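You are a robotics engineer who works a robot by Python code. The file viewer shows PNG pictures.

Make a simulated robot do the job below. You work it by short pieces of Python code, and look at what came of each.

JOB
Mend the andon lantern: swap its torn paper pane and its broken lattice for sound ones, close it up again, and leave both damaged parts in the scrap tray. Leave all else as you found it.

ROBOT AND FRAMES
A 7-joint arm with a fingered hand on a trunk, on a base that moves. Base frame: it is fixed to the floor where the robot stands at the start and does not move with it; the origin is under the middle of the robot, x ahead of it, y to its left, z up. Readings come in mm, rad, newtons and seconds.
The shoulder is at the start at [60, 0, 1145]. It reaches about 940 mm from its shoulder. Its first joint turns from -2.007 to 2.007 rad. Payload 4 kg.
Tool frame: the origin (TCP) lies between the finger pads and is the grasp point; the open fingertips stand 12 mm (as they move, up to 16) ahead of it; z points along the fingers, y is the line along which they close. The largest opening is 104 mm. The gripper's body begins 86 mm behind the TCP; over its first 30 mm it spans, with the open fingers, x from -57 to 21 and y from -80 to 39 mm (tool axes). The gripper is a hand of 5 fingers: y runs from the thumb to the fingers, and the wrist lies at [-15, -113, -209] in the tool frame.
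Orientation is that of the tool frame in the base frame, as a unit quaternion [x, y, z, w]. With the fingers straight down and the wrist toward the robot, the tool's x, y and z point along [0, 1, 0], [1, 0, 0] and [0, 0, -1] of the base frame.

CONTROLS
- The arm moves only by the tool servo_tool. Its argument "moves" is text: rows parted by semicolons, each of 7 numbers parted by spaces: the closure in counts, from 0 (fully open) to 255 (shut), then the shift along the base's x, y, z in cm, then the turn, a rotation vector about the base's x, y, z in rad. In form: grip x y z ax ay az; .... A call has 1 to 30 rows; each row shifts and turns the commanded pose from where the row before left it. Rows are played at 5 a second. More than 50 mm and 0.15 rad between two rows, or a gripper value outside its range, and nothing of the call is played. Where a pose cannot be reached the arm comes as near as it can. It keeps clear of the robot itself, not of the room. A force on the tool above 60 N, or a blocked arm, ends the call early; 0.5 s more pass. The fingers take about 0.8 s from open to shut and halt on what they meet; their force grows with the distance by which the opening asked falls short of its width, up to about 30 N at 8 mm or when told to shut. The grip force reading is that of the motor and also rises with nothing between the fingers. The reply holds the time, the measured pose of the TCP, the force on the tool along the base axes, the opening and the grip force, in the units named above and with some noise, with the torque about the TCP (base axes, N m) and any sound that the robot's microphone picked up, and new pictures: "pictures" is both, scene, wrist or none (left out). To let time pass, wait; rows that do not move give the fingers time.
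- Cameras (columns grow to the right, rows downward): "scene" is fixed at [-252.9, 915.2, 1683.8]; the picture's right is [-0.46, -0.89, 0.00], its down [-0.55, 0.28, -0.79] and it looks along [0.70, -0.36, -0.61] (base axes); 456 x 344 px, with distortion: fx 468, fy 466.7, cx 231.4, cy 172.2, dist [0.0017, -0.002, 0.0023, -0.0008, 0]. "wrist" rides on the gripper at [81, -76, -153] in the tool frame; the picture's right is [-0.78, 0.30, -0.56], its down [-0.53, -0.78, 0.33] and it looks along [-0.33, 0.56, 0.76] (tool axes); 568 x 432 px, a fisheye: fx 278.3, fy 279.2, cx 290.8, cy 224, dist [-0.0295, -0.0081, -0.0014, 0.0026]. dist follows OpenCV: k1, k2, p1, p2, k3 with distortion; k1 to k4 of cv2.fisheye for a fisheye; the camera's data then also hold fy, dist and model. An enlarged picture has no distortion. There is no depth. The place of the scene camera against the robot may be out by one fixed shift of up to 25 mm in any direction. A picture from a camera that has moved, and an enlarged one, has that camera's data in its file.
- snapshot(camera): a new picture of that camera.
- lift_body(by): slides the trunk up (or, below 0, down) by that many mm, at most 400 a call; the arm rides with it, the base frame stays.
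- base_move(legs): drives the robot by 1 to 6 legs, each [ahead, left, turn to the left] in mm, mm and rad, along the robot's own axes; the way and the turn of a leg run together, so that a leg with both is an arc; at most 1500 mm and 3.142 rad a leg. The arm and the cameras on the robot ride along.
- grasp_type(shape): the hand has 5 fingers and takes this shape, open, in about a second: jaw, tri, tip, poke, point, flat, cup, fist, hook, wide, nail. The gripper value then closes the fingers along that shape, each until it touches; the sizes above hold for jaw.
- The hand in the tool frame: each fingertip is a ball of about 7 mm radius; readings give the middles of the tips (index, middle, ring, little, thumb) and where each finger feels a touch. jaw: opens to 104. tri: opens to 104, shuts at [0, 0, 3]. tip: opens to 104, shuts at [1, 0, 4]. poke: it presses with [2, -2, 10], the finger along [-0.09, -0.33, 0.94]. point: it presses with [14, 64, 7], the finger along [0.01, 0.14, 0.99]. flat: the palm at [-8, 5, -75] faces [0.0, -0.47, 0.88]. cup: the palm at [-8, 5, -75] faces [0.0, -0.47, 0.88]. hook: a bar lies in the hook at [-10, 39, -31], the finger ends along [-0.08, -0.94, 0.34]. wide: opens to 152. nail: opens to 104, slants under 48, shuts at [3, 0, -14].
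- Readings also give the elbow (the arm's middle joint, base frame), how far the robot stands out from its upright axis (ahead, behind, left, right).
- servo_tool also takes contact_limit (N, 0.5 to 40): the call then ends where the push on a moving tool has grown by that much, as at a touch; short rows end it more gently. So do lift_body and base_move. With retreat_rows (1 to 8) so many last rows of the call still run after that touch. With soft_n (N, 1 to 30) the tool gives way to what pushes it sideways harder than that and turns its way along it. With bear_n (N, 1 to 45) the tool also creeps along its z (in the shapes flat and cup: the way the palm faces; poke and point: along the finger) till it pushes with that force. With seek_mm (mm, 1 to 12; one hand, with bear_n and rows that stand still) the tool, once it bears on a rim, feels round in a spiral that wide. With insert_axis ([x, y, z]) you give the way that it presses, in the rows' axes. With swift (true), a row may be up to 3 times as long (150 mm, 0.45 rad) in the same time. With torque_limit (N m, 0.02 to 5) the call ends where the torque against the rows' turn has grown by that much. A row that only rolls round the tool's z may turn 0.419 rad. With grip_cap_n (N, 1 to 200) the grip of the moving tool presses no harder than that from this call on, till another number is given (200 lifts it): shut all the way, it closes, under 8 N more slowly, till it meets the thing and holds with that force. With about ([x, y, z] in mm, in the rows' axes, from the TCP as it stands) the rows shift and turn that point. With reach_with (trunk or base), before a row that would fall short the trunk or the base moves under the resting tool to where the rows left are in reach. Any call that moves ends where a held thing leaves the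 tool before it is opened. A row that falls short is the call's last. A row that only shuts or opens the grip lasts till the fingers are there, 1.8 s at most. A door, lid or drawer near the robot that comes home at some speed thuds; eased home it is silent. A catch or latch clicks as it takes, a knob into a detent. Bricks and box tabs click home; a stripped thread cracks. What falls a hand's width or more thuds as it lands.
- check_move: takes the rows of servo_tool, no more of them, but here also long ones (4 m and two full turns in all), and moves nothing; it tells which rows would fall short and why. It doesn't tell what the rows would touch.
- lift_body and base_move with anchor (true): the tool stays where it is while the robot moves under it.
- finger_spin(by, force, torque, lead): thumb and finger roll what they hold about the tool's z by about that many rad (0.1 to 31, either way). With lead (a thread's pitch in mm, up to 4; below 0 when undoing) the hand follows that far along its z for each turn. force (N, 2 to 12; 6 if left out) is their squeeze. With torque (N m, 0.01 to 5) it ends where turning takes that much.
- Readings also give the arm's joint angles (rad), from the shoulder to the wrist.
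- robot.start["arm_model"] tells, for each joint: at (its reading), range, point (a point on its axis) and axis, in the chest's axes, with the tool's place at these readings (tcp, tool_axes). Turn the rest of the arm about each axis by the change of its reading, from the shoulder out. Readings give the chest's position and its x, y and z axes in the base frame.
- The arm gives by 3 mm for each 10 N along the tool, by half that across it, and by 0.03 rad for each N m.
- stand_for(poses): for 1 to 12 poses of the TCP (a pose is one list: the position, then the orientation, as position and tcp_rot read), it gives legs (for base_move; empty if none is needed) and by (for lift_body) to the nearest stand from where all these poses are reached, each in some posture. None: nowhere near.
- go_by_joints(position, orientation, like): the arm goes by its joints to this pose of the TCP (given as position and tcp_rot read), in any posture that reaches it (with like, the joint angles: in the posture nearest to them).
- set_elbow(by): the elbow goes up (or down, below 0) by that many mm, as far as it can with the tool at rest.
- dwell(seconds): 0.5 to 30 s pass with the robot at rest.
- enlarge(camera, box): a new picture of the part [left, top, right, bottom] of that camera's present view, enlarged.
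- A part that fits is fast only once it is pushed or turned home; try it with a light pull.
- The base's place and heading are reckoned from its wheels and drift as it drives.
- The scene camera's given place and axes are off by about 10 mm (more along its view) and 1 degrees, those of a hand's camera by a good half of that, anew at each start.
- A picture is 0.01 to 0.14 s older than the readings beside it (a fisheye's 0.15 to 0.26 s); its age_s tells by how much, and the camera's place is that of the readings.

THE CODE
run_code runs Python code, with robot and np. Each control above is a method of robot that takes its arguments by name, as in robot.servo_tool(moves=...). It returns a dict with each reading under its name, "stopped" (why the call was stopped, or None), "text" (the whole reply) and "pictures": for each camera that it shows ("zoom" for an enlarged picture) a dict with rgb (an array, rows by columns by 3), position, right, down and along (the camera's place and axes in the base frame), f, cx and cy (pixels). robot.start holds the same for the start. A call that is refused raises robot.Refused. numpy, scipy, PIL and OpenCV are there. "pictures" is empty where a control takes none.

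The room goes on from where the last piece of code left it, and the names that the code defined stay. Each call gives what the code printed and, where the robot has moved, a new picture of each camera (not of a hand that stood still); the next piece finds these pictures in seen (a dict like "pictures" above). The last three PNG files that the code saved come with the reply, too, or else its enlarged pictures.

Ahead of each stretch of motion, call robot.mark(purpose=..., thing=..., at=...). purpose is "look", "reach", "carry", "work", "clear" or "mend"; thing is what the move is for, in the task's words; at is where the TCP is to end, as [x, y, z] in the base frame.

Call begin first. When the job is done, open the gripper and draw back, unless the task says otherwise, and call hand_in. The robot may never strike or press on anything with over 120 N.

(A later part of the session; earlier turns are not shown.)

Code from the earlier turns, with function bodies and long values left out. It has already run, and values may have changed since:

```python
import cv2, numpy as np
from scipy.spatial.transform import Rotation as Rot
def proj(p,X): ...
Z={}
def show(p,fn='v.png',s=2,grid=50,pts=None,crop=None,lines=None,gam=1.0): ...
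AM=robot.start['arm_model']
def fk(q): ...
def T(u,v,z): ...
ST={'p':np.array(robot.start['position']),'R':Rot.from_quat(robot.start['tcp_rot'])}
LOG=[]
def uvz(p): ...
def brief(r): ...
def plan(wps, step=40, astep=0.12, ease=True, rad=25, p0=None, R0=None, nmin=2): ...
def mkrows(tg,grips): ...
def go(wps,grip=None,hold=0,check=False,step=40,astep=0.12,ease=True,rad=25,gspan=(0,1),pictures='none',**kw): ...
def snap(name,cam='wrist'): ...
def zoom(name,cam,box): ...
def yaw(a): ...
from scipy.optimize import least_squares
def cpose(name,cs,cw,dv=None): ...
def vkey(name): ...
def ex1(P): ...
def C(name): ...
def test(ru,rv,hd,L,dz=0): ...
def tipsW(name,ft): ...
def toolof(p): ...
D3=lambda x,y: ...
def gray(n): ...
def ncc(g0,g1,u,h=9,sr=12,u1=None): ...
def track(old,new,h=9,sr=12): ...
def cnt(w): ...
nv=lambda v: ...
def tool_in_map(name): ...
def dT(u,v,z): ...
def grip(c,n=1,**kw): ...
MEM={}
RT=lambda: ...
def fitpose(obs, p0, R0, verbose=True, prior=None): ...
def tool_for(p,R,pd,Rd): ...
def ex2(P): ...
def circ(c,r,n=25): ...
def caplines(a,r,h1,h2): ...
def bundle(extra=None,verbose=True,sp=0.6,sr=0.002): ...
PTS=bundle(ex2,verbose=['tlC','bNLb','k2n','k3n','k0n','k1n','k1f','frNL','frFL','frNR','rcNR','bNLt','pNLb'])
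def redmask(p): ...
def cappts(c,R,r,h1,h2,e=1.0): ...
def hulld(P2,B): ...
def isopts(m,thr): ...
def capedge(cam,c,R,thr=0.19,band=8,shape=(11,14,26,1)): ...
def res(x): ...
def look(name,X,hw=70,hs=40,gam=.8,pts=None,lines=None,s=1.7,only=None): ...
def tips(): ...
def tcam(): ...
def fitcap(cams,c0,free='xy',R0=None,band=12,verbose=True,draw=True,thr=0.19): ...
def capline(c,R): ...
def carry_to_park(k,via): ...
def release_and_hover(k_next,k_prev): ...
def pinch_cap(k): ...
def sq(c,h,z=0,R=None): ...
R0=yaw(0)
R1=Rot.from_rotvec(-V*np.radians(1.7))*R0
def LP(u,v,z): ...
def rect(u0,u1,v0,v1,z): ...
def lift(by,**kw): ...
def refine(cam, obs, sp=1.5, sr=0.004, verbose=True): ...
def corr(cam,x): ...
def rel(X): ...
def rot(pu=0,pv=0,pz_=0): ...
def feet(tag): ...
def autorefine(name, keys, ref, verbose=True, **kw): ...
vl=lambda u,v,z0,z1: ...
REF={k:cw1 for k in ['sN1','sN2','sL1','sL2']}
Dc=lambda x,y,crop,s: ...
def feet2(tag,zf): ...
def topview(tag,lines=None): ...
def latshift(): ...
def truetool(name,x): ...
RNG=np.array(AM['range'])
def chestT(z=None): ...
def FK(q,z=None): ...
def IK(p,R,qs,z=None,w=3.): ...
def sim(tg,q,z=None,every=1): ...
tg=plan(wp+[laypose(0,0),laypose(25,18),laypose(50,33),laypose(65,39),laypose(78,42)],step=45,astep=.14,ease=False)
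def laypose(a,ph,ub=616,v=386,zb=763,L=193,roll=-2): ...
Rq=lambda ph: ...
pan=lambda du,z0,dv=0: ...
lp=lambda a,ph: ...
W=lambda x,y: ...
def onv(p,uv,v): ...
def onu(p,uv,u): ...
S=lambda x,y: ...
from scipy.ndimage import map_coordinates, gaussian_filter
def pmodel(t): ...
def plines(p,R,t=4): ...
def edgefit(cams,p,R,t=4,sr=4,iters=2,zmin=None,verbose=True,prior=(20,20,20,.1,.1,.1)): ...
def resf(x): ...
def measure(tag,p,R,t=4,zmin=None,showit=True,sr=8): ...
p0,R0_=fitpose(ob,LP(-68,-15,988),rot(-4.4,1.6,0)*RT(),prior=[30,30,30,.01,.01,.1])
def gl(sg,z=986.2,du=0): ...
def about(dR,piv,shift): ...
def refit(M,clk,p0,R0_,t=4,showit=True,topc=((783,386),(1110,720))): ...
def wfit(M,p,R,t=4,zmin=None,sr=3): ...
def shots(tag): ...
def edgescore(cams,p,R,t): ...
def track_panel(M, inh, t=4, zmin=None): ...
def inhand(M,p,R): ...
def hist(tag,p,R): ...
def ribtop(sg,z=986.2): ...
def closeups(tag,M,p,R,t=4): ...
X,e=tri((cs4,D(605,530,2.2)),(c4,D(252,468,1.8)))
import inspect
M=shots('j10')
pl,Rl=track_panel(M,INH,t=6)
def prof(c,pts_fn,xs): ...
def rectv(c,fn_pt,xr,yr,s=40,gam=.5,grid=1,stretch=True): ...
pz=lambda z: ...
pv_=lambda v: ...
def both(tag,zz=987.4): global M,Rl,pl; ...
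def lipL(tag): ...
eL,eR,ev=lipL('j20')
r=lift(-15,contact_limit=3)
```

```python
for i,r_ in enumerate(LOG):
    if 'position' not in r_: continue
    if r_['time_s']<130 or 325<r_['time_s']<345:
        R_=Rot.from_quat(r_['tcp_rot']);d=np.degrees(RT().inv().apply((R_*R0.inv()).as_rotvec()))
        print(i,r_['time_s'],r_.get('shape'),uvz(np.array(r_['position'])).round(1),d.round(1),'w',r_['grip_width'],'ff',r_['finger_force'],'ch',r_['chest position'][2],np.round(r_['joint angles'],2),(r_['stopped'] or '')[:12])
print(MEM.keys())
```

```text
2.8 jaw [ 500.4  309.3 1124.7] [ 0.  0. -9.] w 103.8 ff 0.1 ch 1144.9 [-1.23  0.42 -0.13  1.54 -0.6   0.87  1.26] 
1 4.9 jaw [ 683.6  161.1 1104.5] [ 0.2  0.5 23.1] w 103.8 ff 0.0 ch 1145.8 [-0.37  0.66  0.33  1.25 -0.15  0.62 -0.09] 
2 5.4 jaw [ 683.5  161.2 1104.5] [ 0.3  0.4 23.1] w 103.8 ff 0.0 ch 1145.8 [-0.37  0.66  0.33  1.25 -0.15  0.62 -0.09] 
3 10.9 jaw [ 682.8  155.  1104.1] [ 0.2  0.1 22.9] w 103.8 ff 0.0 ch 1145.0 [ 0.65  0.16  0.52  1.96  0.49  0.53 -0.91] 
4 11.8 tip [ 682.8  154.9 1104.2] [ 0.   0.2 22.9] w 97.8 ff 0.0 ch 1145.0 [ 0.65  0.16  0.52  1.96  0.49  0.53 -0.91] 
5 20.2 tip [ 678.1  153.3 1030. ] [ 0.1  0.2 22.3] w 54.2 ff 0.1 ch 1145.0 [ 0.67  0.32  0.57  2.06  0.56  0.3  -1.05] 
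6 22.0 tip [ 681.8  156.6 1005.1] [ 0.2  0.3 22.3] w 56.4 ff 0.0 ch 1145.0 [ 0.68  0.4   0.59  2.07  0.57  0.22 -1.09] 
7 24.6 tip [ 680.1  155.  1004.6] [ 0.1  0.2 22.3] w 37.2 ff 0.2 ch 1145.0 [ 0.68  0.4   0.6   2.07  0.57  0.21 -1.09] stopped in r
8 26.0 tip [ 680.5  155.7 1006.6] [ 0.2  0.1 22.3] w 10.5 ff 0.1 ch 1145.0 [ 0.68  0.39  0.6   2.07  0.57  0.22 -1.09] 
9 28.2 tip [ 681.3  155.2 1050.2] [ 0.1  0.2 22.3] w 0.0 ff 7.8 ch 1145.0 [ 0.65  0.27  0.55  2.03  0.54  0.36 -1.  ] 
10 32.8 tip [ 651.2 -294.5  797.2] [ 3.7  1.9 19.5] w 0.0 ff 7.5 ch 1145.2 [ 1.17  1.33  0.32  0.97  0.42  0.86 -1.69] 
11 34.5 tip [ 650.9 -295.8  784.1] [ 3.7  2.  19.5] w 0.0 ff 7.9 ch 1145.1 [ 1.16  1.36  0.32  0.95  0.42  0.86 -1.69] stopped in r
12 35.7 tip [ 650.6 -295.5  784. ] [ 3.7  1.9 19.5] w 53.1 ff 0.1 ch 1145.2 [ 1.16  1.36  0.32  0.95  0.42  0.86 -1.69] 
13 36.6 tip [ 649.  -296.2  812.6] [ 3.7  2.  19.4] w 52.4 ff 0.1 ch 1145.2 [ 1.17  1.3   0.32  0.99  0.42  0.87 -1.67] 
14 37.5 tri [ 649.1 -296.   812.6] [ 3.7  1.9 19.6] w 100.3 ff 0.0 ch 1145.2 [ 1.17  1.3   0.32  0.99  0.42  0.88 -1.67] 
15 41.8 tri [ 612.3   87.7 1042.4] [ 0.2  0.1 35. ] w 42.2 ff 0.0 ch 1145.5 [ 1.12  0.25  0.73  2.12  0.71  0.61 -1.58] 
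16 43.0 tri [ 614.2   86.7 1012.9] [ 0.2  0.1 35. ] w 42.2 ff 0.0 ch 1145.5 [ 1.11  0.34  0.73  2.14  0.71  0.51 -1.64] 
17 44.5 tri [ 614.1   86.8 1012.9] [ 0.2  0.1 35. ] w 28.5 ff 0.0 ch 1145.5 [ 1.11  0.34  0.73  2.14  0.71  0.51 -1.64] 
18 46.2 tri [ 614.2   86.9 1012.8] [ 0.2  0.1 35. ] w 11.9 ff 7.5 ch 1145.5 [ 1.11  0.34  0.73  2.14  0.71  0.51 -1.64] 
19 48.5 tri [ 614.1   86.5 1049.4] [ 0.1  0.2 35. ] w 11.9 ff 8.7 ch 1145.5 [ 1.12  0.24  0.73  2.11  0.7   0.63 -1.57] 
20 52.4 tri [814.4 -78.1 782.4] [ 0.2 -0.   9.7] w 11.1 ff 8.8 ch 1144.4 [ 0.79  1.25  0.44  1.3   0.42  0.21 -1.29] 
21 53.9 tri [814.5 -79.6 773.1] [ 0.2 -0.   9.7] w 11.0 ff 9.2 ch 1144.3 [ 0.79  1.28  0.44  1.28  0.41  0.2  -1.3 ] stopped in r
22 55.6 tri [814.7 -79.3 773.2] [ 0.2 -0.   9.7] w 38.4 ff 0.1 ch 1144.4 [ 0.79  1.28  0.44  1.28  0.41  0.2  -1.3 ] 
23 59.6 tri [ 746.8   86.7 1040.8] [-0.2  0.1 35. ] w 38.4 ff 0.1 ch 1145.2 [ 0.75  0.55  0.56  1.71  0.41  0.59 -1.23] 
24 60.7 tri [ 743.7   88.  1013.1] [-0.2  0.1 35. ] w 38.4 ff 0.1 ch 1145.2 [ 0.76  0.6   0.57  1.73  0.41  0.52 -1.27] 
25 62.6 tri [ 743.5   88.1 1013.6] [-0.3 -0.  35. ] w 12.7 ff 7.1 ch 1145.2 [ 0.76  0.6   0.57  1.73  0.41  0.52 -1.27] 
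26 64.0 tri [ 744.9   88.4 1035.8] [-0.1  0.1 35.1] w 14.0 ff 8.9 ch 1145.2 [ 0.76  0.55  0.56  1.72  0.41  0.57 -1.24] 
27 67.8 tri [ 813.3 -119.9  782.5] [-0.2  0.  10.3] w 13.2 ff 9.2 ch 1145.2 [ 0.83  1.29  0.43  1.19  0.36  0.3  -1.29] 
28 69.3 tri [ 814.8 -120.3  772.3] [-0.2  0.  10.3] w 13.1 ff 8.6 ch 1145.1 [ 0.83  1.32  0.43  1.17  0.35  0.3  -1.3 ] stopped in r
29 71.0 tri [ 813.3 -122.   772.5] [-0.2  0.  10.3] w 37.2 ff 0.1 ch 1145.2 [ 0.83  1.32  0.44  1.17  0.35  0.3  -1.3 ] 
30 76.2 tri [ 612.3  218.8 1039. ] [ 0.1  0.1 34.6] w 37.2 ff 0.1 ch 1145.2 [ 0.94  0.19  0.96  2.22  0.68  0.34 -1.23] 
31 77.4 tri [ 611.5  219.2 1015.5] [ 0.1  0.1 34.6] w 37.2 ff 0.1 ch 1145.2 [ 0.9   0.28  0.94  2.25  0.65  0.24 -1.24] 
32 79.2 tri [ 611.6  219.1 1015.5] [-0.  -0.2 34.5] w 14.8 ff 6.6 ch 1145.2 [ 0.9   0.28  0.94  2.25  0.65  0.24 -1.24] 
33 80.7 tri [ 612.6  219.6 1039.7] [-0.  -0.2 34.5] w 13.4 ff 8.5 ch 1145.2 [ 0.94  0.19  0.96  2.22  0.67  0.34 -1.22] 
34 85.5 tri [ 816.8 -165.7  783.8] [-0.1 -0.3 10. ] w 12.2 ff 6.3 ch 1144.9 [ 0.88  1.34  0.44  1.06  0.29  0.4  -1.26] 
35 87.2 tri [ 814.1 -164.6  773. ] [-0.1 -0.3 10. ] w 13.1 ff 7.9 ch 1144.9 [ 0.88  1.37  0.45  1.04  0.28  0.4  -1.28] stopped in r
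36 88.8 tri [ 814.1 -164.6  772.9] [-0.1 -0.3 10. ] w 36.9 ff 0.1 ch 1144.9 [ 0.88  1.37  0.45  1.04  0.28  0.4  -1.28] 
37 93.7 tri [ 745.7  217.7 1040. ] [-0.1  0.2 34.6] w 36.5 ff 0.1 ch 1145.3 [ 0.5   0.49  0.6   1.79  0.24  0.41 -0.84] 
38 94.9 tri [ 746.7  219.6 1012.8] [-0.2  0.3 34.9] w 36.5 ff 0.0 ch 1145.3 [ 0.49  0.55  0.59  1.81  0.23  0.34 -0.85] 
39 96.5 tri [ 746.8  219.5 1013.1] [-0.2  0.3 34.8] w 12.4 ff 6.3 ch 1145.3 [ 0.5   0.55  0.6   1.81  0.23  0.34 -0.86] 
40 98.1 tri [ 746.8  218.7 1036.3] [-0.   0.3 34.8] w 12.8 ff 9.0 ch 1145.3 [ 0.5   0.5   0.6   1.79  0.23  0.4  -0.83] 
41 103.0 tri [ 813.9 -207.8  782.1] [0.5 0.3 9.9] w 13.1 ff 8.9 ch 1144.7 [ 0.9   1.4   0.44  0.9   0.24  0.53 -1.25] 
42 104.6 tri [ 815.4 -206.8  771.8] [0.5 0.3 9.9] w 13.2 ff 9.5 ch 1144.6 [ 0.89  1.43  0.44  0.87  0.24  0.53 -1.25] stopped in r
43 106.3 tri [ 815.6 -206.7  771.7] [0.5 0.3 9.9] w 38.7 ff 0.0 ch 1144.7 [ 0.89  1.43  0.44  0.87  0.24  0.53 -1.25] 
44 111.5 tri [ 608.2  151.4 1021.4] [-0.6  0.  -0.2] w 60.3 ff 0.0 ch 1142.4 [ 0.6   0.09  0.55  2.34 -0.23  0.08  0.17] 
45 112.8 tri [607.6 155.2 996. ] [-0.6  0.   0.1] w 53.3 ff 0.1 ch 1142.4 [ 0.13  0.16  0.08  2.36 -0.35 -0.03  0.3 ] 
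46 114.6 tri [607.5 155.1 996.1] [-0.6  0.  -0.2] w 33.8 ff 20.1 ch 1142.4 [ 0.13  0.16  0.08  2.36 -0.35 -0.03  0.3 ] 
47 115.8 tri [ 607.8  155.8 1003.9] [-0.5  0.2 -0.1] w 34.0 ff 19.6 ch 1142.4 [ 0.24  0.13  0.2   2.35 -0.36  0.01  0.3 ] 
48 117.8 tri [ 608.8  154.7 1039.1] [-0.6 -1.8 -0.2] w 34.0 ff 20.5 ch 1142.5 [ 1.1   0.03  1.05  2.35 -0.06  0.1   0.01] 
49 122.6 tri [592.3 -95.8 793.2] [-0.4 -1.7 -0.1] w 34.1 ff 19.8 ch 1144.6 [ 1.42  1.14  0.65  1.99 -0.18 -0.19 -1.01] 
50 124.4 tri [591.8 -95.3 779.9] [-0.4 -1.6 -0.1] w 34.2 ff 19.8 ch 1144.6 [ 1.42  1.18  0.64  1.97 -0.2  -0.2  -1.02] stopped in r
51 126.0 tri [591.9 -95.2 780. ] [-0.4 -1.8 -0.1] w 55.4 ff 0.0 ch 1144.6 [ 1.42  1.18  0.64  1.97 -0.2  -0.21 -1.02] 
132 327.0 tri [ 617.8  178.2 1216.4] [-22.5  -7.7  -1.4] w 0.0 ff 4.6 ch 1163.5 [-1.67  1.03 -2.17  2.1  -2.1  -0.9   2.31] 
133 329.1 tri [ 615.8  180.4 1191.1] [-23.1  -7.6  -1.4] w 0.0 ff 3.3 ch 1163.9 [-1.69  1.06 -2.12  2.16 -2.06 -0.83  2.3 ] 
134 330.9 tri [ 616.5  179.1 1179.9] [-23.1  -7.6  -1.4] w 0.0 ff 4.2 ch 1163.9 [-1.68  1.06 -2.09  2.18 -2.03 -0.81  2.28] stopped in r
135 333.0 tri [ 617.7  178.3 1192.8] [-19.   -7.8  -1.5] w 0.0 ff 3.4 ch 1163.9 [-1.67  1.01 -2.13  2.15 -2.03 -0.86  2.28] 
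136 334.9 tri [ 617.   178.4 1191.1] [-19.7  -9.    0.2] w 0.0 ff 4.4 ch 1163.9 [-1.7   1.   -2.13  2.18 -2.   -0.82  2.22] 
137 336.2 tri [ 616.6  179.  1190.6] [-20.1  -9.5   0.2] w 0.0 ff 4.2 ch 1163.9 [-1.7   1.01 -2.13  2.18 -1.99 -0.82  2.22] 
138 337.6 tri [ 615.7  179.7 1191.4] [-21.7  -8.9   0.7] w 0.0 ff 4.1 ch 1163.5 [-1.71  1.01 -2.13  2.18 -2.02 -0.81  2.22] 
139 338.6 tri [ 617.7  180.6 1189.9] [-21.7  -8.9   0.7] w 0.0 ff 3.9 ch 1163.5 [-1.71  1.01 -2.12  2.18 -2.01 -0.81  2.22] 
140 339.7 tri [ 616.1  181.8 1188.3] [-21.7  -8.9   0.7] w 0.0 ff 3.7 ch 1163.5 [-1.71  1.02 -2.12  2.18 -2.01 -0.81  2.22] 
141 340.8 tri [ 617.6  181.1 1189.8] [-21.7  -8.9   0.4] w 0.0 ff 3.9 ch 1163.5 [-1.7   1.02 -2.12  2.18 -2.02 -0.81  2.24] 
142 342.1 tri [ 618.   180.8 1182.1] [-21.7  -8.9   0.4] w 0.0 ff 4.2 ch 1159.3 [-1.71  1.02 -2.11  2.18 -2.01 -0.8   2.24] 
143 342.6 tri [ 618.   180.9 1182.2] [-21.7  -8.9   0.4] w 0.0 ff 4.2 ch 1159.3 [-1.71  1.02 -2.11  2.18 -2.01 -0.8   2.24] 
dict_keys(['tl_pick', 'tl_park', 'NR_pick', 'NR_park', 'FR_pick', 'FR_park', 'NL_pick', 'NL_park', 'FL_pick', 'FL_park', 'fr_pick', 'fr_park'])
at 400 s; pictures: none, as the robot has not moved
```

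```python
for i in range(143,152):
    r_=LOG[i];R_=Rot.from_quat(r_['tcp_rot']);d=np.degrees(RT().inv().apply((R_*R0.inv()).as_rotvec()))
    print(i,r_['time_s'],r_.get('shape'),uvz(np.array(r_['position'])).round(1),d.round(1),'w',r_['grip_width'],'ch',r_['chest position'][2],np.round(r_['joint angles'],2),(r_['stopped'] or '')[:12])
INH=inhand(M,pl,Rl)
tgt=dT(-1.2,-0.4,-20)
r=go([(tgt,ST['cR'])],step=6,contact_limit=3)
if not r['stopped']:
    by=1004.5-ST['cp'][2];print(by)
    r=lift(float(by),contact_limit=3)
zoom('k1','scene',[215,110,325,235]);show(C('k1'),'a.png',s=2,gam=.6,grid=0)
```

```text
143 342.6 tri [ 618.   180.9 1182.2] [-21.7  -8.9   0.4] w 0.0 ch 1159.3 [-1.71  1.02 -2.11  2.18 -2.01 -0.8   2.24] 
144 345.1 tri [ 615.8  179.4 1133.9] [-21.5  -9.2   0.3] w 0.0 ch 1159.3 [-1.7   1.02 -1.98  2.28 -1.86 -0.67  2.15] 
145 348.2 tri [617.2 179.6 992.2] [-21.5  -9.3   0.3] w 0.0 ch 1157.5 [-1.53  1.18 -1.48  2.41 -1.02 -0.52  1.66] 
146 349.3 tri [616.4 178.1 987. ] [-21.5  -9.3   0.3] w 0.0 ch 1157.5 [-1.52  1.2  -1.46  2.42 -0.99 -0.54  1.64] 
147 350.5 tri [616.3 177.9 987. ] [-21.5  -9.2   0.3] w 17.6 ch 1157.4 [-1.52  1.2  -1.46  2.42 -0.99 -0.54  1.64] 
148 355.1 tri [955.6 434.1 989.6] [-16.3 -16.6  88.8] w 17.6 ch 1158.2 [-0.46  1.39 -1.02  0.51 -1.44 -1.19  1.31] 
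149 356.9 tri [955.2 424.1 961.6] [-16.3 -16.6  88.8] w 13.2 ch 1158.2 [-0.46  1.41 -1.    0.55 -1.42 -1.17  1.25] 
150 358.4 tri [955.2 424.2 961.6] [-16.3 -16.6  89.1] w 1.4 ch 1158.2 [-0.46  1.41 -1.    0.55 -1.42 -1.17  1.25] 
151 360.3 tri [ 954.3  425.1 1003.2] [-16.2 -16.7  88.8] w 0.9 ch 1158.2 [-0.46  1.36 -1.02  0.54 -1.45 -1.21  1.3 ] 
t 401.9 stop None uvz [ 607.149  157.626 1142.5  ] err [-1.203 -0.508 -2.428] [-0.002  0.005 -0.   ] F [-0.222 -0.026 -0.3  ] Tq [ 0.    0.   -0.03] w 2.4 ff 4.8 q [-1.587, 1.025, -2.087, 2.194, -1.96, -0.915, 2.11] chest [112.6, 205.8, 1144.6]
{'touch': [[8.3, 2.3, 3.8], [-9.0, 3.4, 4.3], None, None, [-0.1, -2.7, 3.3]], "joints allow a turn about the tool's z of": [0.698, -5.76]}
-140.42758432298297
t 411.4 stop None uvz [ 607.283  159.173 1003.3  ] err [-1.069  1.039 -1.2  ] [-0.002  0.005 -0.   ] F [ 0.29   0.214 -0.1  ] Tq [-0.029 -0.021 -0.03 ] w 1.4 ff 6.1 q [-1.59, 1.019, -2.089, 2.189, -1.969, -0.915, 2.117] chest [113.1, 205.3, 1002.9]
{'touch': [[8.7, 3.9, 4.6], [-8.4, 3.1, 4.7], None, None, [-0.2, -2.7, 2.7]]}
at 411 s; pictures: scene, wrist, a.png
```

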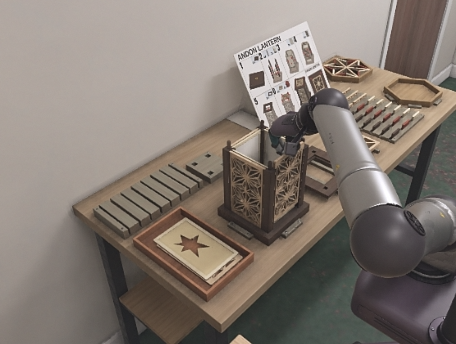

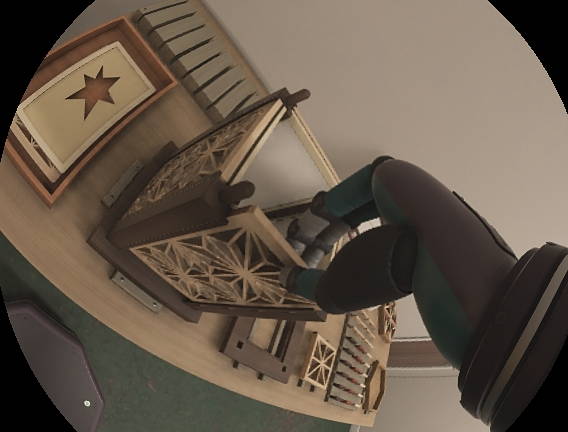

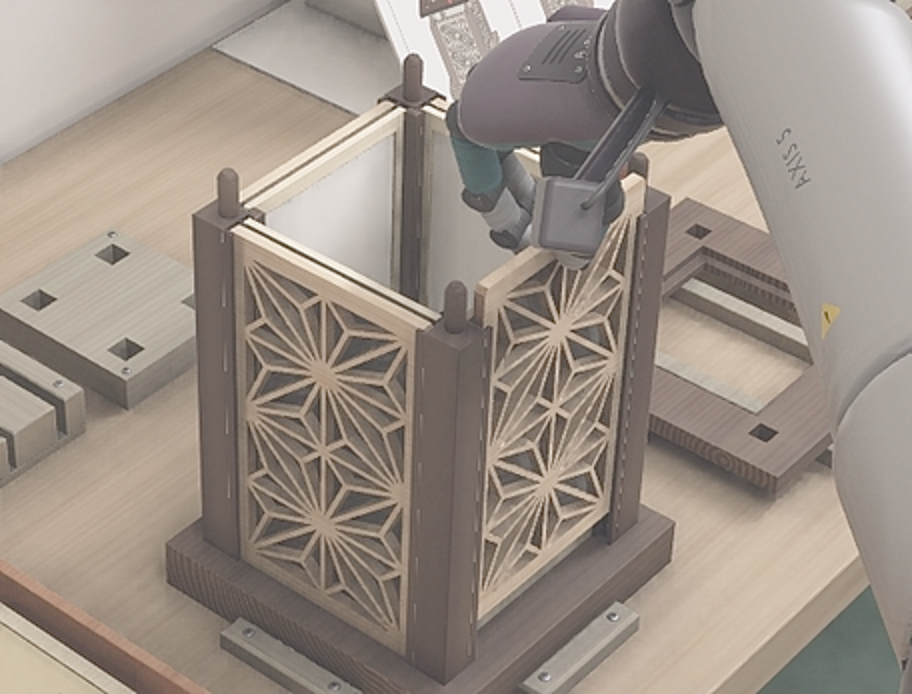

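```python
robot.mark(purpose='clear',thing='sound lattice',at=[float(x) for x in dT(0,0,0)])
r=grip(cnt(16),n=3)
print(r['text'][-400:])
zoom('k2','scene',[215,110,325,235]);show(C('k2'),'a.png',s=2,gam=.6,grid=0)
w=snap('tmpw');zoom('k2w','wrist',[200,165,340,320]);show(C('k2w'),'b.png',s=1.7,gam=.6,grid=0)
```

```text
t 412.9 stop None uvz [ 607.223  159.301 1003.2  ] err [-1.129  1.167 -1.3  ] [-0.002  0.006  0.001] F [ 0.368 -0.452 -0.7  ] Tq [ 0.012 -0.026  0.   ] w 14.4 ff 0.1 q [-1.59, 1.019, -2.089, 2.189, -1.969, -0.915, 2.117] chest [113.1, 205.2, 1002.9]
{'mean force': [0.02, -0.16, -0.17], "joints allow a turn about the tool's z of": [0.698, -5.76]}
[[8.9, 14.9, 4.3], [-9.0, 14.9, 4.3], [-25.4, -6.5, -55.3], [-37.0, -8.3, -62.5], [-0.3, -16.0, 3.1]]
gles: [-1.59, 1.019, -2.089, 2.189, -1.969, -0.915, 2.117]
elbow: [62.0, 499.7, 1185.4]
joints allow a turn about the tool's z of: [0.698, -5.76]
trunk travel left (down, up): [-582.0, 408.0]
robot x, y, heading: [110.4, 205.1, 0.351]
stands out: [485.0, 276.0, 384.0, 276.0]
chest position: [113.1, 205.2, 1002.9]
chest axes: [[0.939, 0.3438, -0.0006], [-0.3438, 0.939, -0.0016], [0.0, 0.0017, 1.0]]
at 413 s; pictures: scene, wrist, a.png, b.png
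```

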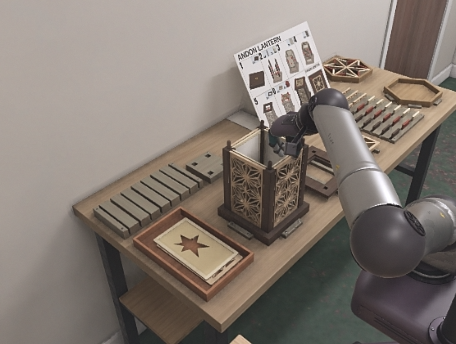

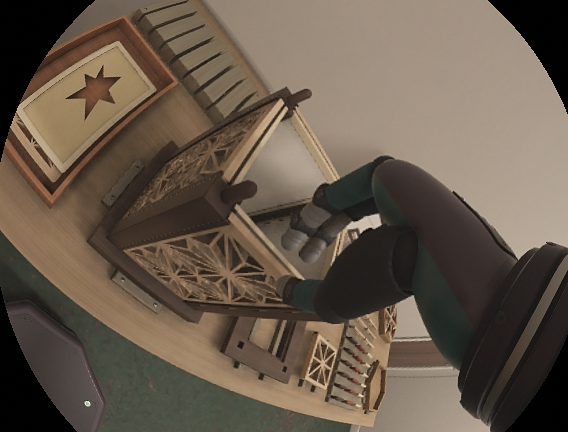

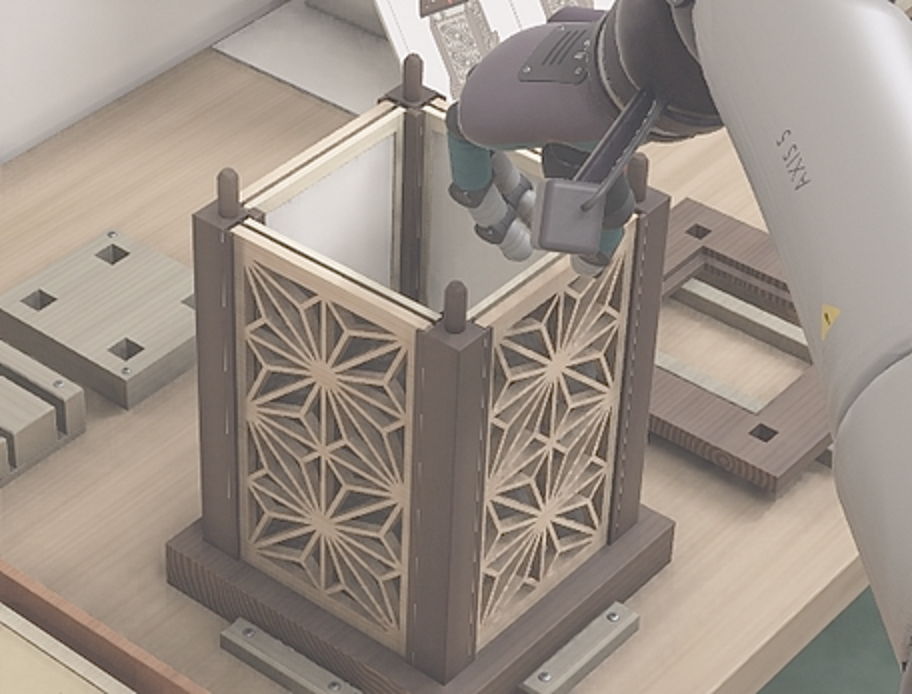

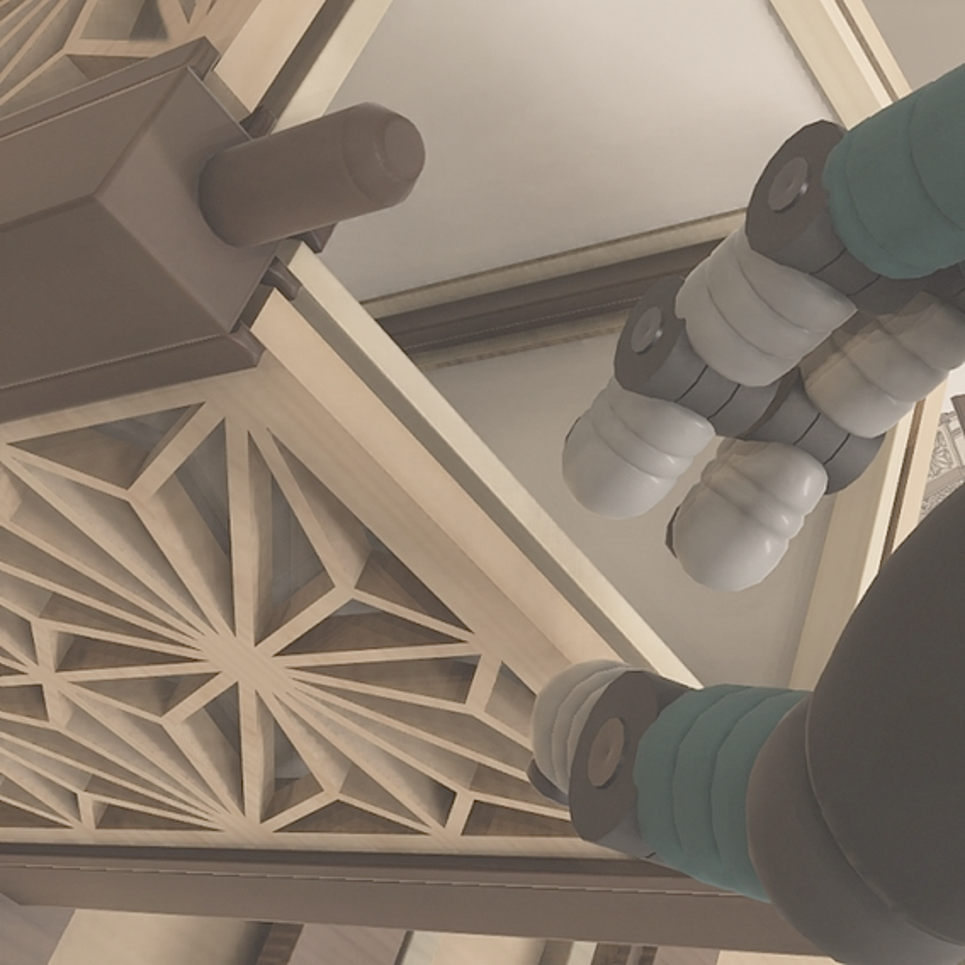

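```python
for i in range(51,58):
    r_=LOG[i];R_=Rot.from_quat(r_['tcp_rot']);d=np.degrees(RT().inv().apply((R_*R0.inv()).as_rotvec()))
    print(i,r_['time_s'],r_.get('shape'),uvz(np.array(r_['position'])).round(1),d.round(1),'w',r_['grip_width'],'ch',r_['chest position'][2],np.round(r_['joint angles'],2),'el',uvz(np.array(r_['elbow'])).round())
print(RNG); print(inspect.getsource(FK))
print(MEM['fr_pick'],MEM['fr_park'])
qn=np.array(ST['r']['joint angles'])
print([uvz(x).round() for x in FK(qn,1003)[2]])
p0=ST['cp']+[0,0,142]
tg=plan([(T(585,-60,1080),R1),(T(592,-95.3,900),R1),(T(592,-95.3,790),R1)],p0=p0,R0=ST['cR'])
q=sim(tg,qn,1145,every=2)
print('joint path')
qt=np.array([1.42,1.0,0.65,2.05,-0.18,-0.15,-1.01]);qt,e=IK(T(592,-95.3,1060),R1,qt,1145);print(qt,e)
for s in np.linspace(0,1,9):
    a,B,J=FK(qn+(qt-qn)*s,1145);print(uvz(a).round(),'wr',uvz(J[5]).round(),'el',uvz(J[3]).round())
```

```text
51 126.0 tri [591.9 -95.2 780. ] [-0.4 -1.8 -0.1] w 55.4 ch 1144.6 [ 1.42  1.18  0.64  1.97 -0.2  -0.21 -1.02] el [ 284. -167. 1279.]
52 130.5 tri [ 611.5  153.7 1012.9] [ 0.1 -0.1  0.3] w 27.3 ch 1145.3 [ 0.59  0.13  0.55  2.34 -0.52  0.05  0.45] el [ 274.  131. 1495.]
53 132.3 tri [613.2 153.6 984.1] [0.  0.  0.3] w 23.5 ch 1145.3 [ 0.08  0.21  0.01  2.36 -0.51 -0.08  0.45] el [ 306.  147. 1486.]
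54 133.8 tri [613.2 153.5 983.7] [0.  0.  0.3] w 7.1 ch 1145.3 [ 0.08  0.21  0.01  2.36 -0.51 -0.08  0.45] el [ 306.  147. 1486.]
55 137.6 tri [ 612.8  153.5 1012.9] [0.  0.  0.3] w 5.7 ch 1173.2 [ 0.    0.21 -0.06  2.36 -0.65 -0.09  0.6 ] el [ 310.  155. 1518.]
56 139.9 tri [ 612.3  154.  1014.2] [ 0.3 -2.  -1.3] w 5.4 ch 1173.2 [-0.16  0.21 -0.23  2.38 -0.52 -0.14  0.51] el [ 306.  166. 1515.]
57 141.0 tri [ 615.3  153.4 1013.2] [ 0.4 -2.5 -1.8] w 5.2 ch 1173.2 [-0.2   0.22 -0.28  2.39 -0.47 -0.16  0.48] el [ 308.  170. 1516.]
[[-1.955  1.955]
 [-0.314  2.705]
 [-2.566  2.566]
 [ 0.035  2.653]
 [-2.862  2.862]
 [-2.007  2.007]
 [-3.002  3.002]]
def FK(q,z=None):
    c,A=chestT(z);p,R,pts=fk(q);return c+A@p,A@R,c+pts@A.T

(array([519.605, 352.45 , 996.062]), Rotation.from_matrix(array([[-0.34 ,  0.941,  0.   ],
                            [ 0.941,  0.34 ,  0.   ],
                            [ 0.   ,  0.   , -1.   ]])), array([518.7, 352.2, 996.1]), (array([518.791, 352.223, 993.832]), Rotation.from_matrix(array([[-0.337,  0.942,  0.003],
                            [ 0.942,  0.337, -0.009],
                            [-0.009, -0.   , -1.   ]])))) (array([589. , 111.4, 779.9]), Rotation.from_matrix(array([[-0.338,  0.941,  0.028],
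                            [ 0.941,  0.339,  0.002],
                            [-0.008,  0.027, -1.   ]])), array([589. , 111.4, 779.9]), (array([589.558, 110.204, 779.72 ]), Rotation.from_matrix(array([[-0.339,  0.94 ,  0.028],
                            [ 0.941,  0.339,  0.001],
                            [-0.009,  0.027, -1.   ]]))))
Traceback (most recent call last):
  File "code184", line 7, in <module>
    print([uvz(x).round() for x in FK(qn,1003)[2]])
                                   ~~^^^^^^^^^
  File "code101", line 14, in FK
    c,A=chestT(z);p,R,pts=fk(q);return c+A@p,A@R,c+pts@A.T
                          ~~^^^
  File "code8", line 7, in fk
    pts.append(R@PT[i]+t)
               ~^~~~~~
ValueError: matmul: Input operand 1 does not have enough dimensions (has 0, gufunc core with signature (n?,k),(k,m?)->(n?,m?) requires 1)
at 413 s; pictures: none, as the robot has not moved
```

```python
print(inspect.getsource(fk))
am=robot.start['arm_model'];print(type(am), am.keys() if hasattr(am,'keys') else len(am))
print(str(am)[:900])
import types
names=['PT','pz','pv_','O','cL','cR','pa','Ra','pm','tgt','prof','both','rectv','lipL','eL','eR','ev','dy','by','sa','sb','uu','c0','top','ft','tc','I_','Rd','pj','Rj','qn','am','f','c','w','d','k','i','r_','R_']
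for n_,f_ in list(globals().items()):
    if isinstance(f_,types.FunctionType) and f_.__globals__ is globals():
        used=set()
        def walk(co):
            used.update(co.co_names)
            for x in co.co_consts:
                if isinstance(x,types.CodeType): walk(x)
        walk(f_.__code__)
        hit=[x for x in names if x in used]
        if hit: print(n_,hit)
```

```text
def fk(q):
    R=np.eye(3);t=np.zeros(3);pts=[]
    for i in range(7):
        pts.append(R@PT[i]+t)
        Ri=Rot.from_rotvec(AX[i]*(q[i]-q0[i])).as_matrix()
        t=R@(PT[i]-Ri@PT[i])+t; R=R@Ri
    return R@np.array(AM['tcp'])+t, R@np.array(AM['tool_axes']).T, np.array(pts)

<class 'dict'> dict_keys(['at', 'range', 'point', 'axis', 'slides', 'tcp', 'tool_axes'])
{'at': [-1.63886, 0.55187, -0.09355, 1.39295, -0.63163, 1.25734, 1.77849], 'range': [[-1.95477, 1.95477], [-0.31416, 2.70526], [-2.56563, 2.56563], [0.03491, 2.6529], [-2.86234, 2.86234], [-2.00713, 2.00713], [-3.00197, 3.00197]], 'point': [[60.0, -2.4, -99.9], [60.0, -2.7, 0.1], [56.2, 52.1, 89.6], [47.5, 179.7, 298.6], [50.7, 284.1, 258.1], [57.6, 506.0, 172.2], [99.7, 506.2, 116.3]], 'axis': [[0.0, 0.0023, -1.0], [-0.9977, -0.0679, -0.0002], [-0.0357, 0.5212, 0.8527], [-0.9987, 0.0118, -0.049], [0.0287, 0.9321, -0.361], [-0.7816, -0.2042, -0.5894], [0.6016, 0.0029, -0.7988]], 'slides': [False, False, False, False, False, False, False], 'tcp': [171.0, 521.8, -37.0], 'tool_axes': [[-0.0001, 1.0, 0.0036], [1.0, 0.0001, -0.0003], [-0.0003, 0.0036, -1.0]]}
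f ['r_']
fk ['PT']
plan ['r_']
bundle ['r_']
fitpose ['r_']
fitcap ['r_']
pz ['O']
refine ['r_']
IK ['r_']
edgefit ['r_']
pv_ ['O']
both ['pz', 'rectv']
at 413 s; pictures: none, as the robot has not moved
```

```python
PT=np.array(AM['point'],float)
qn=np.array(ST['r']['joint angles'])
print(uvz(FK(qn,1003)[0]),[uvz(x).round() for x in FK(qn,1003)[2]])
p0=ST['cp']+[0,0,142]
tg=plan([(T(585,-60,1080),R1),(T(592,-95.3,900),R1),(T(592,-95.3,790),R1)],p0=p0,R0=ST['cR'])
q=sim(tg,qn,1145,every=2)
print('joint path')
qt=np.array([1.42,1.0,0.65,2.05,-0.18,-0.15,-1.01]);qt,e=IK(T(592,-95.3,1060),R1,qt,1145);print(qt,e)
for s in np.linspace(0,1,9):
    a,B,J=FK(qn+(qt-qn)*s,1145);print(uvz(a).round(),'wr',uvz(J[5]).round(),'el',uvz(J[3]).round())
```

```text
[ 606.941  156.262 1003.832] [array([236., 152., 903.]), array([ 236.,  152., 1003.]), array([ 234.,  242., 1058.]), array([ 229.,  450., 1187.]), array([ 310.,  373., 1191.]), array([ 483.,  209., 1200.]), array([ 528.,  192., 1150.])]
[ 607.  145. 1142.] e 0.0 dq 0.05 [-1.57  0.98 -2.08  2.2  -1.95 -0.9   2.07] wr [ 482.  195. 1339.] el [ 235.  443. 1340.]
[ 600.   80. 1123.] e 0.0 dq 0.15 [-1.4   0.74 -2.04  2.24 -1.88 -0.84  1.82] wr [ 477.  110. 1325.] el [ 275.  385. 1404.]
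[ 592.    4. 1100.] e 0.0 dq 0.22 [-1.03  0.43 -1.82  2.2  -1.89 -0.8   1.59] wr [ 471.   10. 1305.] el [ 311.  278. 1463.]
[ 586.  -61. 1067.] e 0.0 dq 0.29 [-0.38  0.49 -1.39  2.1  -1.77 -1.    1.39] wr [ 466.  -76. 1273.] el [ 389.  213. 1454.]
[589. -78. 990.] e 0.0 dq 0.14 [-0.12  0.7  -1.16  2.12 -1.48 -1.04  1.13] wr [ 469.  -93. 1196.] el [ 459.  181. 1413.]
[591. -93. 911.] e 0.0 dq 0.12 [ 0.03  0.92 -0.98  2.09 -1.24 -1.09  0.94] wr [ 472. -108. 1117.] el [ 514.  144. 1357.]
[592. -95. 832.] e 0.0 dq 0.11 [ 0.12  1.13 -0.84  2.03 -1.02 -1.13  0.8 ] wr [ 472. -110. 1038.] el [ 551.  115. 1293.]
[592. -95. 790.] e 0.0 dq 0.04 [ 0.15  1.24 -0.77  1.98 -0.92 -1.14  0.74] wr [ 472. -110.  996.] el [ 564.  103. 1258.]
joint path
[ 1.797  0.461  1.151  2.016  0.11   0.421 -0.884] 0.06344802068822589
[ 607.  156. 1146.] wr [ 483.  209. 1342.] el [ 229.  450. 1329.]
[ 643.   74. 1054.] wr [ 542.  137. 1261.] el [ 347.  414. 1349.]
[641.   3. 968.] wr [ 557.   66. 1182.] el [ 434.  335. 1368.]
[619. -44. 901.] wr [ 548.   16. 1121.] el [ 476.  233. 1386.]
[597. -66. 866.] wr [ 536.  -15. 1091.] el [ 471.  129. 1403.]
[588. -75. 867.] wr [ 530.  -40. 1096.] el [ 425.   44. 1419.]
[590. -82. 905.] wr [ 522.  -67. 1133.] el [ 352.   -8. 1434.]
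[594. -91. 974.] wr [ 503.  -95. 1194.] el [ 272.  -21. 1447.]
[ 592.  -95. 1060.] wr [ 472. -110. 1266.] el [ 202.    0. 1458.]
at 413 s; pictures: none, as the robot has not moved
```

```python
robot.mark(purpose='clear',thing='sound lattice',at=[float(x) for x in dT(0,0,142)])
r=lift(142)
FP=MEM['fr_park'][0]
wp=[(T(588,-70,1085),R1),(FP+[0,0,130],R1),(FP+[0,0,32],R1)]
c=go(wp,grip=cnt(54),check=True,rad=70)
if 'every row is in reach' in c['text']:
    robot.mark(purpose='reach',thing='top frame',at=[float(x) for x in FP])
    r=go(wp,grip=cnt(54),hold=2,rad=70,gspan=(0.1,0.6))
    print(uvz(np.array(r['elbow'])))
```

```text
t 415.2 stop None uvz [ 606.737  158.839 1145.5  ] err [-1.615  0.704 -1.   ] [ 0.001  0.005 -0.003] F [-0.632  0.016  0.1  ] Tq [-0.009  0.035  0.03 ] w 14.4 ff 0.1 q [-1.59, 1.021, -2.093, 2.189, -1.969, -0.918, 2.115] chest [114.7, 206.4, 1143.9]
15 rows: every row is in reach
t 419.4 stop None uvz [590.354 -94.352 811.9  ] err [-1.463  0.954  0.   ] [ 0.004  0.003 -0.001] F [-0.888 -0.104  0.5  ] Tq [-0.013 -0.006 -0.03 ] w 51.9 ff 0.0 q [0.197, 1.134, -0.744, 2.011, -1.005, -1.08, 0.724] chest [113.8, 204.5, 1144.8]
{'mean force': [0.14, 0.2, -0.08], "joints allow a turn about the tool's z of": [4.363, -5.236]}
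[ 546.483   94.161 1290.9  ]
at 419 s; pictures: scene, wrist
```

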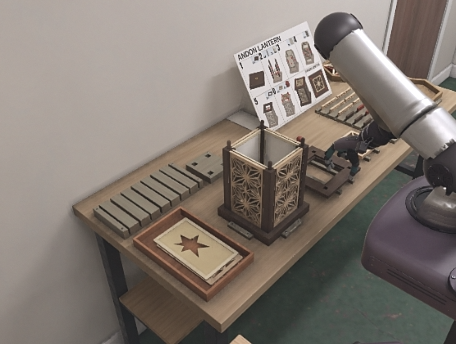

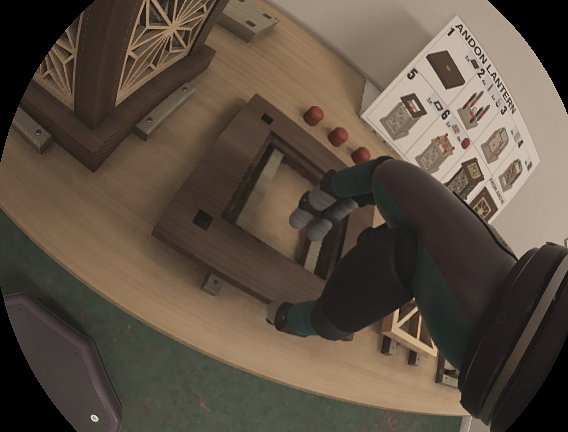

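```python
print(list(PTS.keys()), list(REF.keys()) if hasattr(REF,'keys') else REF)
def frlines(p,R):
    # p: centre of top face
    def sqr(cx,cy,h,z): return [p+R.apply([cx+a*h,cy+b*h,z]) for a,b in [(-1,-1),(1,-1),(1,1),(-1,1),(-1,-1)]]
    return [sqr(0,0,91.5,0),sqr(0,0,91.5,-11),sqr(0,0,56,0),sqr(0,0,51,-5)]+[sqr(a*66,b*66,6,0) for a in(-1,1) for b in(-1,1)]
zoom('f1','wrist',[135,80,385,330])
pf,Rf=T(663.2,-95.3,782.7),RT()
show(C('f1'),'a.png',s=1.8,gam=.55,grid=50,lines=frlines(pf,Rf))
```

```text
['bFLt', 'bNLb', 'bNLt', 'frFL', 'frFLl', 'frNL', 'frNLl', 'frNR', 'k0n', 'k1f', 'k1n', 'k2f', 'k2n', 'k3f', 'k3n', 'kx', 'laF', 'pNLb', 'paF', 'r1', 'r2', 'r3', 'rcNR', 'sL1', 'sL2', 'sN1', 'sN2', 'tabFL', 'tlC', 'tlFL', 'tlFR', 'tlNL', 'tlNR', 'trFL', 'trFR'] ['sN1', 'sN2', 'sL1', 'sL2']
at 419 s; pictures: a.png
```

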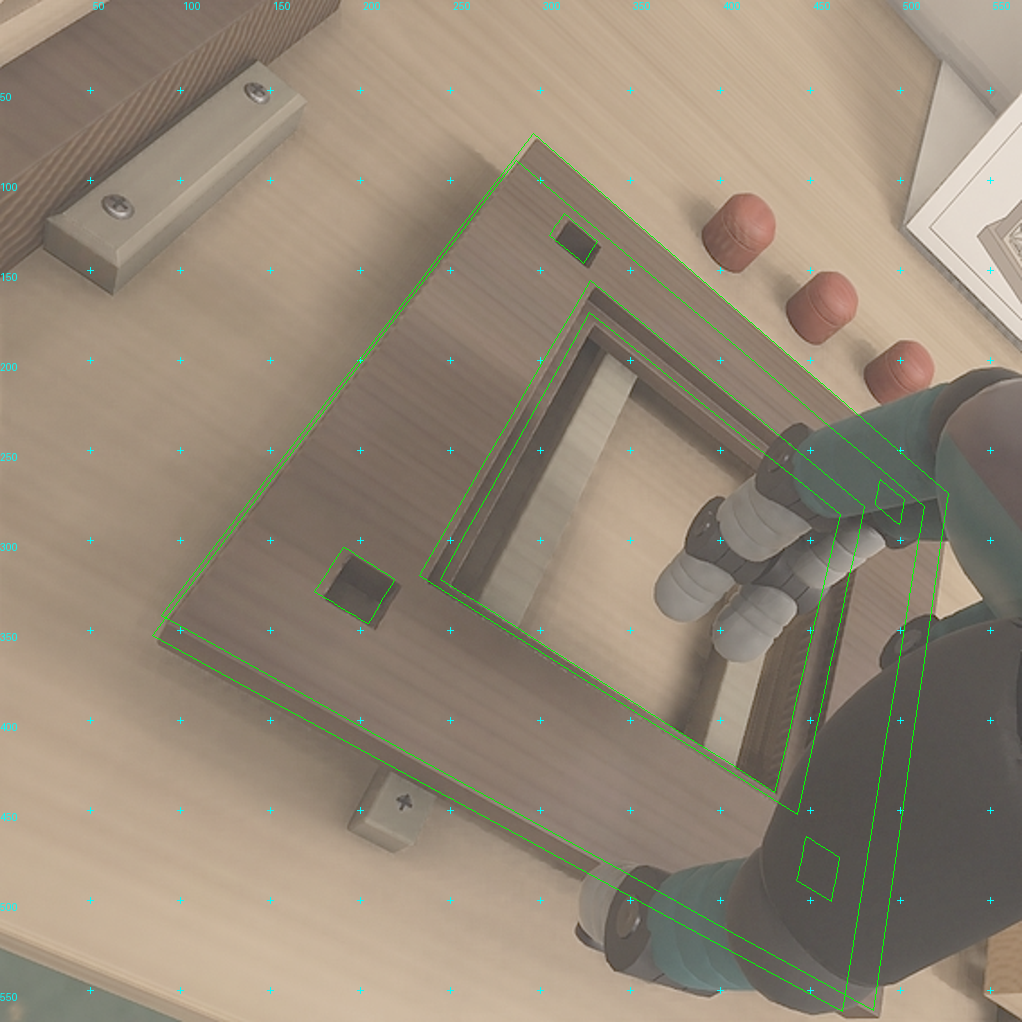

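```python
def gfit(cams,model,p,R,sr=5,iters=3,prior=(20,20,20,.1,.1,.1),thr=3,ns=12,verbose=True):
    G=[gaussian_filter(c['rgb'].astype(float),(0.8,0.8,0)) for c in cams]
    for it in range(iters):
        obs=[]
        for ci,c in enumerate(cams):
            H,Wd=c['rgb'].shape[:2]
            for a,b in (model[ci] if isinstance(model,tuple) else model):
                a=np.array(a,float);b=np.array(b,float);d=(b-a)/np.linalg.norm(b-a);n_=max(3,min(ns,int(np.linalg.norm(b-a)/2)))
                for s in np.linspace(0,1,n_):
                    m=a+s*(b-a);X=p+R.apply(m)
                    u0=np.array(proj(c,X));u1=np.array(proj(c,p+R.apply(m+d)));tg=(u1-u0)/np.linalg.norm(u1-u0);n=np.array([-tg[1],tg[0]])
                    if not(8<u0[0]<Wd-8 and 8<u0[1]<H-8): continue
                    ks=np.arange(-sr,sr+.01,.25);P=u0+ks[:,None,None]*n+np.arange(-2,3)[None,:,None]*tg
                    pr=np.stack([map_coordinates(G[ci][...,k],[P[...,1],P[...,0]],order=1).mean(1) for k in range(3)],1)
                    g=np.linalg.norm(np.gradient(pr,axis=0),axis=1)*4;j=np.argmax(g)
                    if g[j]>thr and 1<j<len(ks)-2: obs.append((ci,m,u0+ks[j]*n,n))
        def res(x):
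            Rn=Rot.from_rotvec(x[3:])*R;o=[]
            for ci,c in enumerate(cams):
                ob_=[q for q in obs if q[0]==ci]
                if not ob_: continue
                u=np.array(proj(c,p+x[:3]+Rn.apply(np.array([q[1] for q in ob_])))).reshape(-1,2)
                o.append(((u-np.array([q[2] for q in ob_]))*np.array([q[3] for q in ob_])).sum(1))
            return np.r_[np.concatenate(o),x/np.array(prior)]
        s=least_squares(res,np.zeros(6),loss='cauchy',f_scale=.6,x_scale=[1,1,1,.01,.01,.01]);p=p+s.x[:3];R=Rot.from_rotvec(s.x[3:])*R;sr=max(2,sr/1.6)
    if verbose: print('gfit',uvz(p).round(2),'rel',rel(p).round(2),'rot',np.degrees((RT().inv()*R).as_rotvec()).round(2),'n',len(obs),'med',np.median(np.abs(s.fun[:-6])).round(2))
    return p,R
def hole(cx,cy): 
    q=[(cx-6,cy-6),(cx+6,cy-6),(cx+6,cy+6),(cx-6,cy+6)];o=[]
    for i in range(4):
        a=np.r_[q[i],0.];b=np.r_[q[(i+1)%4],0.];o.append((a+.17*(b-a),b-.17*(b-a)))
    return o
FRM=[((-85,91.5,0),(85,91.5,0)),((91.5,85,0),(91.5,-15,0)),((-91.5,85,-11),(-91.5,15,-11)),((-50,56,0),(50,56,0)),((56,50,0),(56,5,0)),((-56,40,0),(-56,5,0))]+hole(-66,66)+hole(66,66)
pf,Rf=gfit([C('f1')],FRM,T(663.2,-97,782.7),RT(),sr=5)
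show(C('f1'),'a.png',s=1.8,gam=.55,grid=0,lines=frlines(pf,Rf))
t_,Rn_=toolof(Z['f1']);print('tool by camera',uvz(t_),'cmd',uvz(ST['cp']),'reading',uvz(ST['p']))
```

```text
gfit [661.03 -96.92 784.83] rel [ -18.07 -250.22  784.83] rot [ 0.01  0.72 -0.04] n 93 med 0.27
tool by camera [591.248 -96.264 811.717] cmd [591.817 -95.306 811.9  ] reading [590.354 -94.352 811.9  ]
at 419 s; pictures: a.png
```

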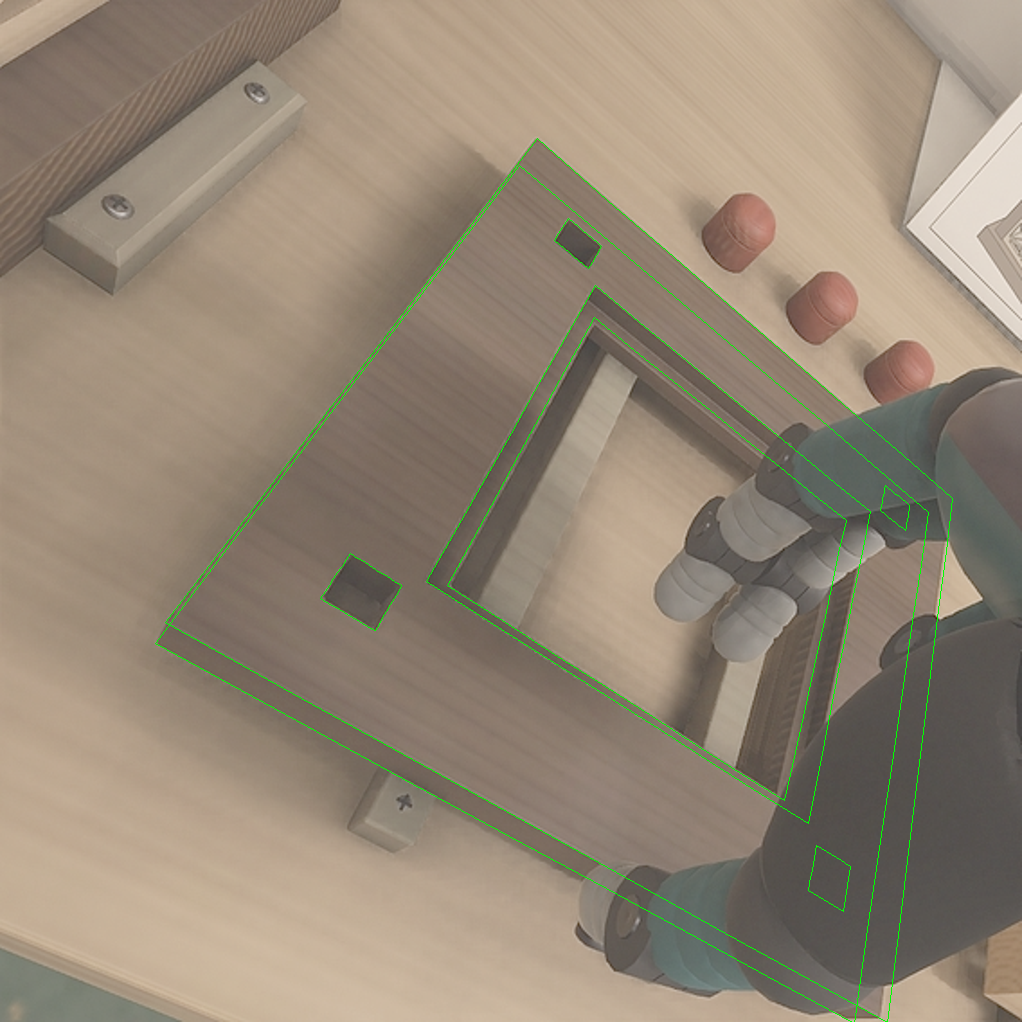

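```python
FG=FP+T(-0.5,-0.8,0)
r=go([(FG,R0)],step=12,contact_limit=4)
if not r['stopped']:
    r=grip(255,n=1,grip_cap_n=20)
    print(r['text'][:330])
```

```text
t 421.1 stop None uvz [590.229 -95.583 781.5  ] err [-1.089  0.523  1.6  ] [ 0.008  0.004 -0.001] F [-0.708 -0.489 -0.3  ] Tq [0.026 0.012 0.04 ] w 51.9 ff 0.0 q [0.215, 1.21, -0.705, 1.962, -0.969, -1.058, 0.712] chest [113.9, 204.4, 1144.8]
{"joints allow a turn about the tool's z of": [4.363, -5.236]}
t 422.8 stop None uvz [590.135 -95.549 781.2  ] err [-1.183  0.557  1.3  ] [ 0.007  0.003 -0.001] F [ 0.745 -0.588  0.5  ] Tq [ 0.038 -0.014  0.   ] w 33.4 ff 20.2 q [0.215, 1.21, -0.705, 1.962, -0.967, -1.058, 0.71] chest [113.9, 204.4, 1144.8]
{'mean force': [0.23, 0.14, 0.18], 'touch': [[9.4, 21.3, 3.9], [-8.9, 21.4, 4.1], None, None, [0.7, -21.3, 3.0]], "joints allow a turn about the tool's z of": [4.363, -5.236]}
[[9.0, 26.1, 4.3], [-9.4, 25.0, 4.3], [-24.8, -7.1, -61.5], [-36.4, -7.3, -67.9], [-0.8, -26.3, 2.9]]
time_s: 422.8
position: [587.5, 110.6, 781.2]
tcp_rot: [0.575, 0.818, 0.002, -0.003]
ft_force: [0.9, -0.3, 0.5]
mean force: [0.23, 0.14, 0.18]
wrist_torque: [0.04, 0.0, 0.0]
grip_width: 33.4
finger_force: 20.2
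shape: tri
fingertips: [[9.0, 26.1, 4.3], [-9.4, 25.0, 4.3], [-24.8, -7.1, -61.5], [-36.4, -7.3, -67.9], [-0.8, -26.3, 2
at 423 s; pictures: scene, wrist
```

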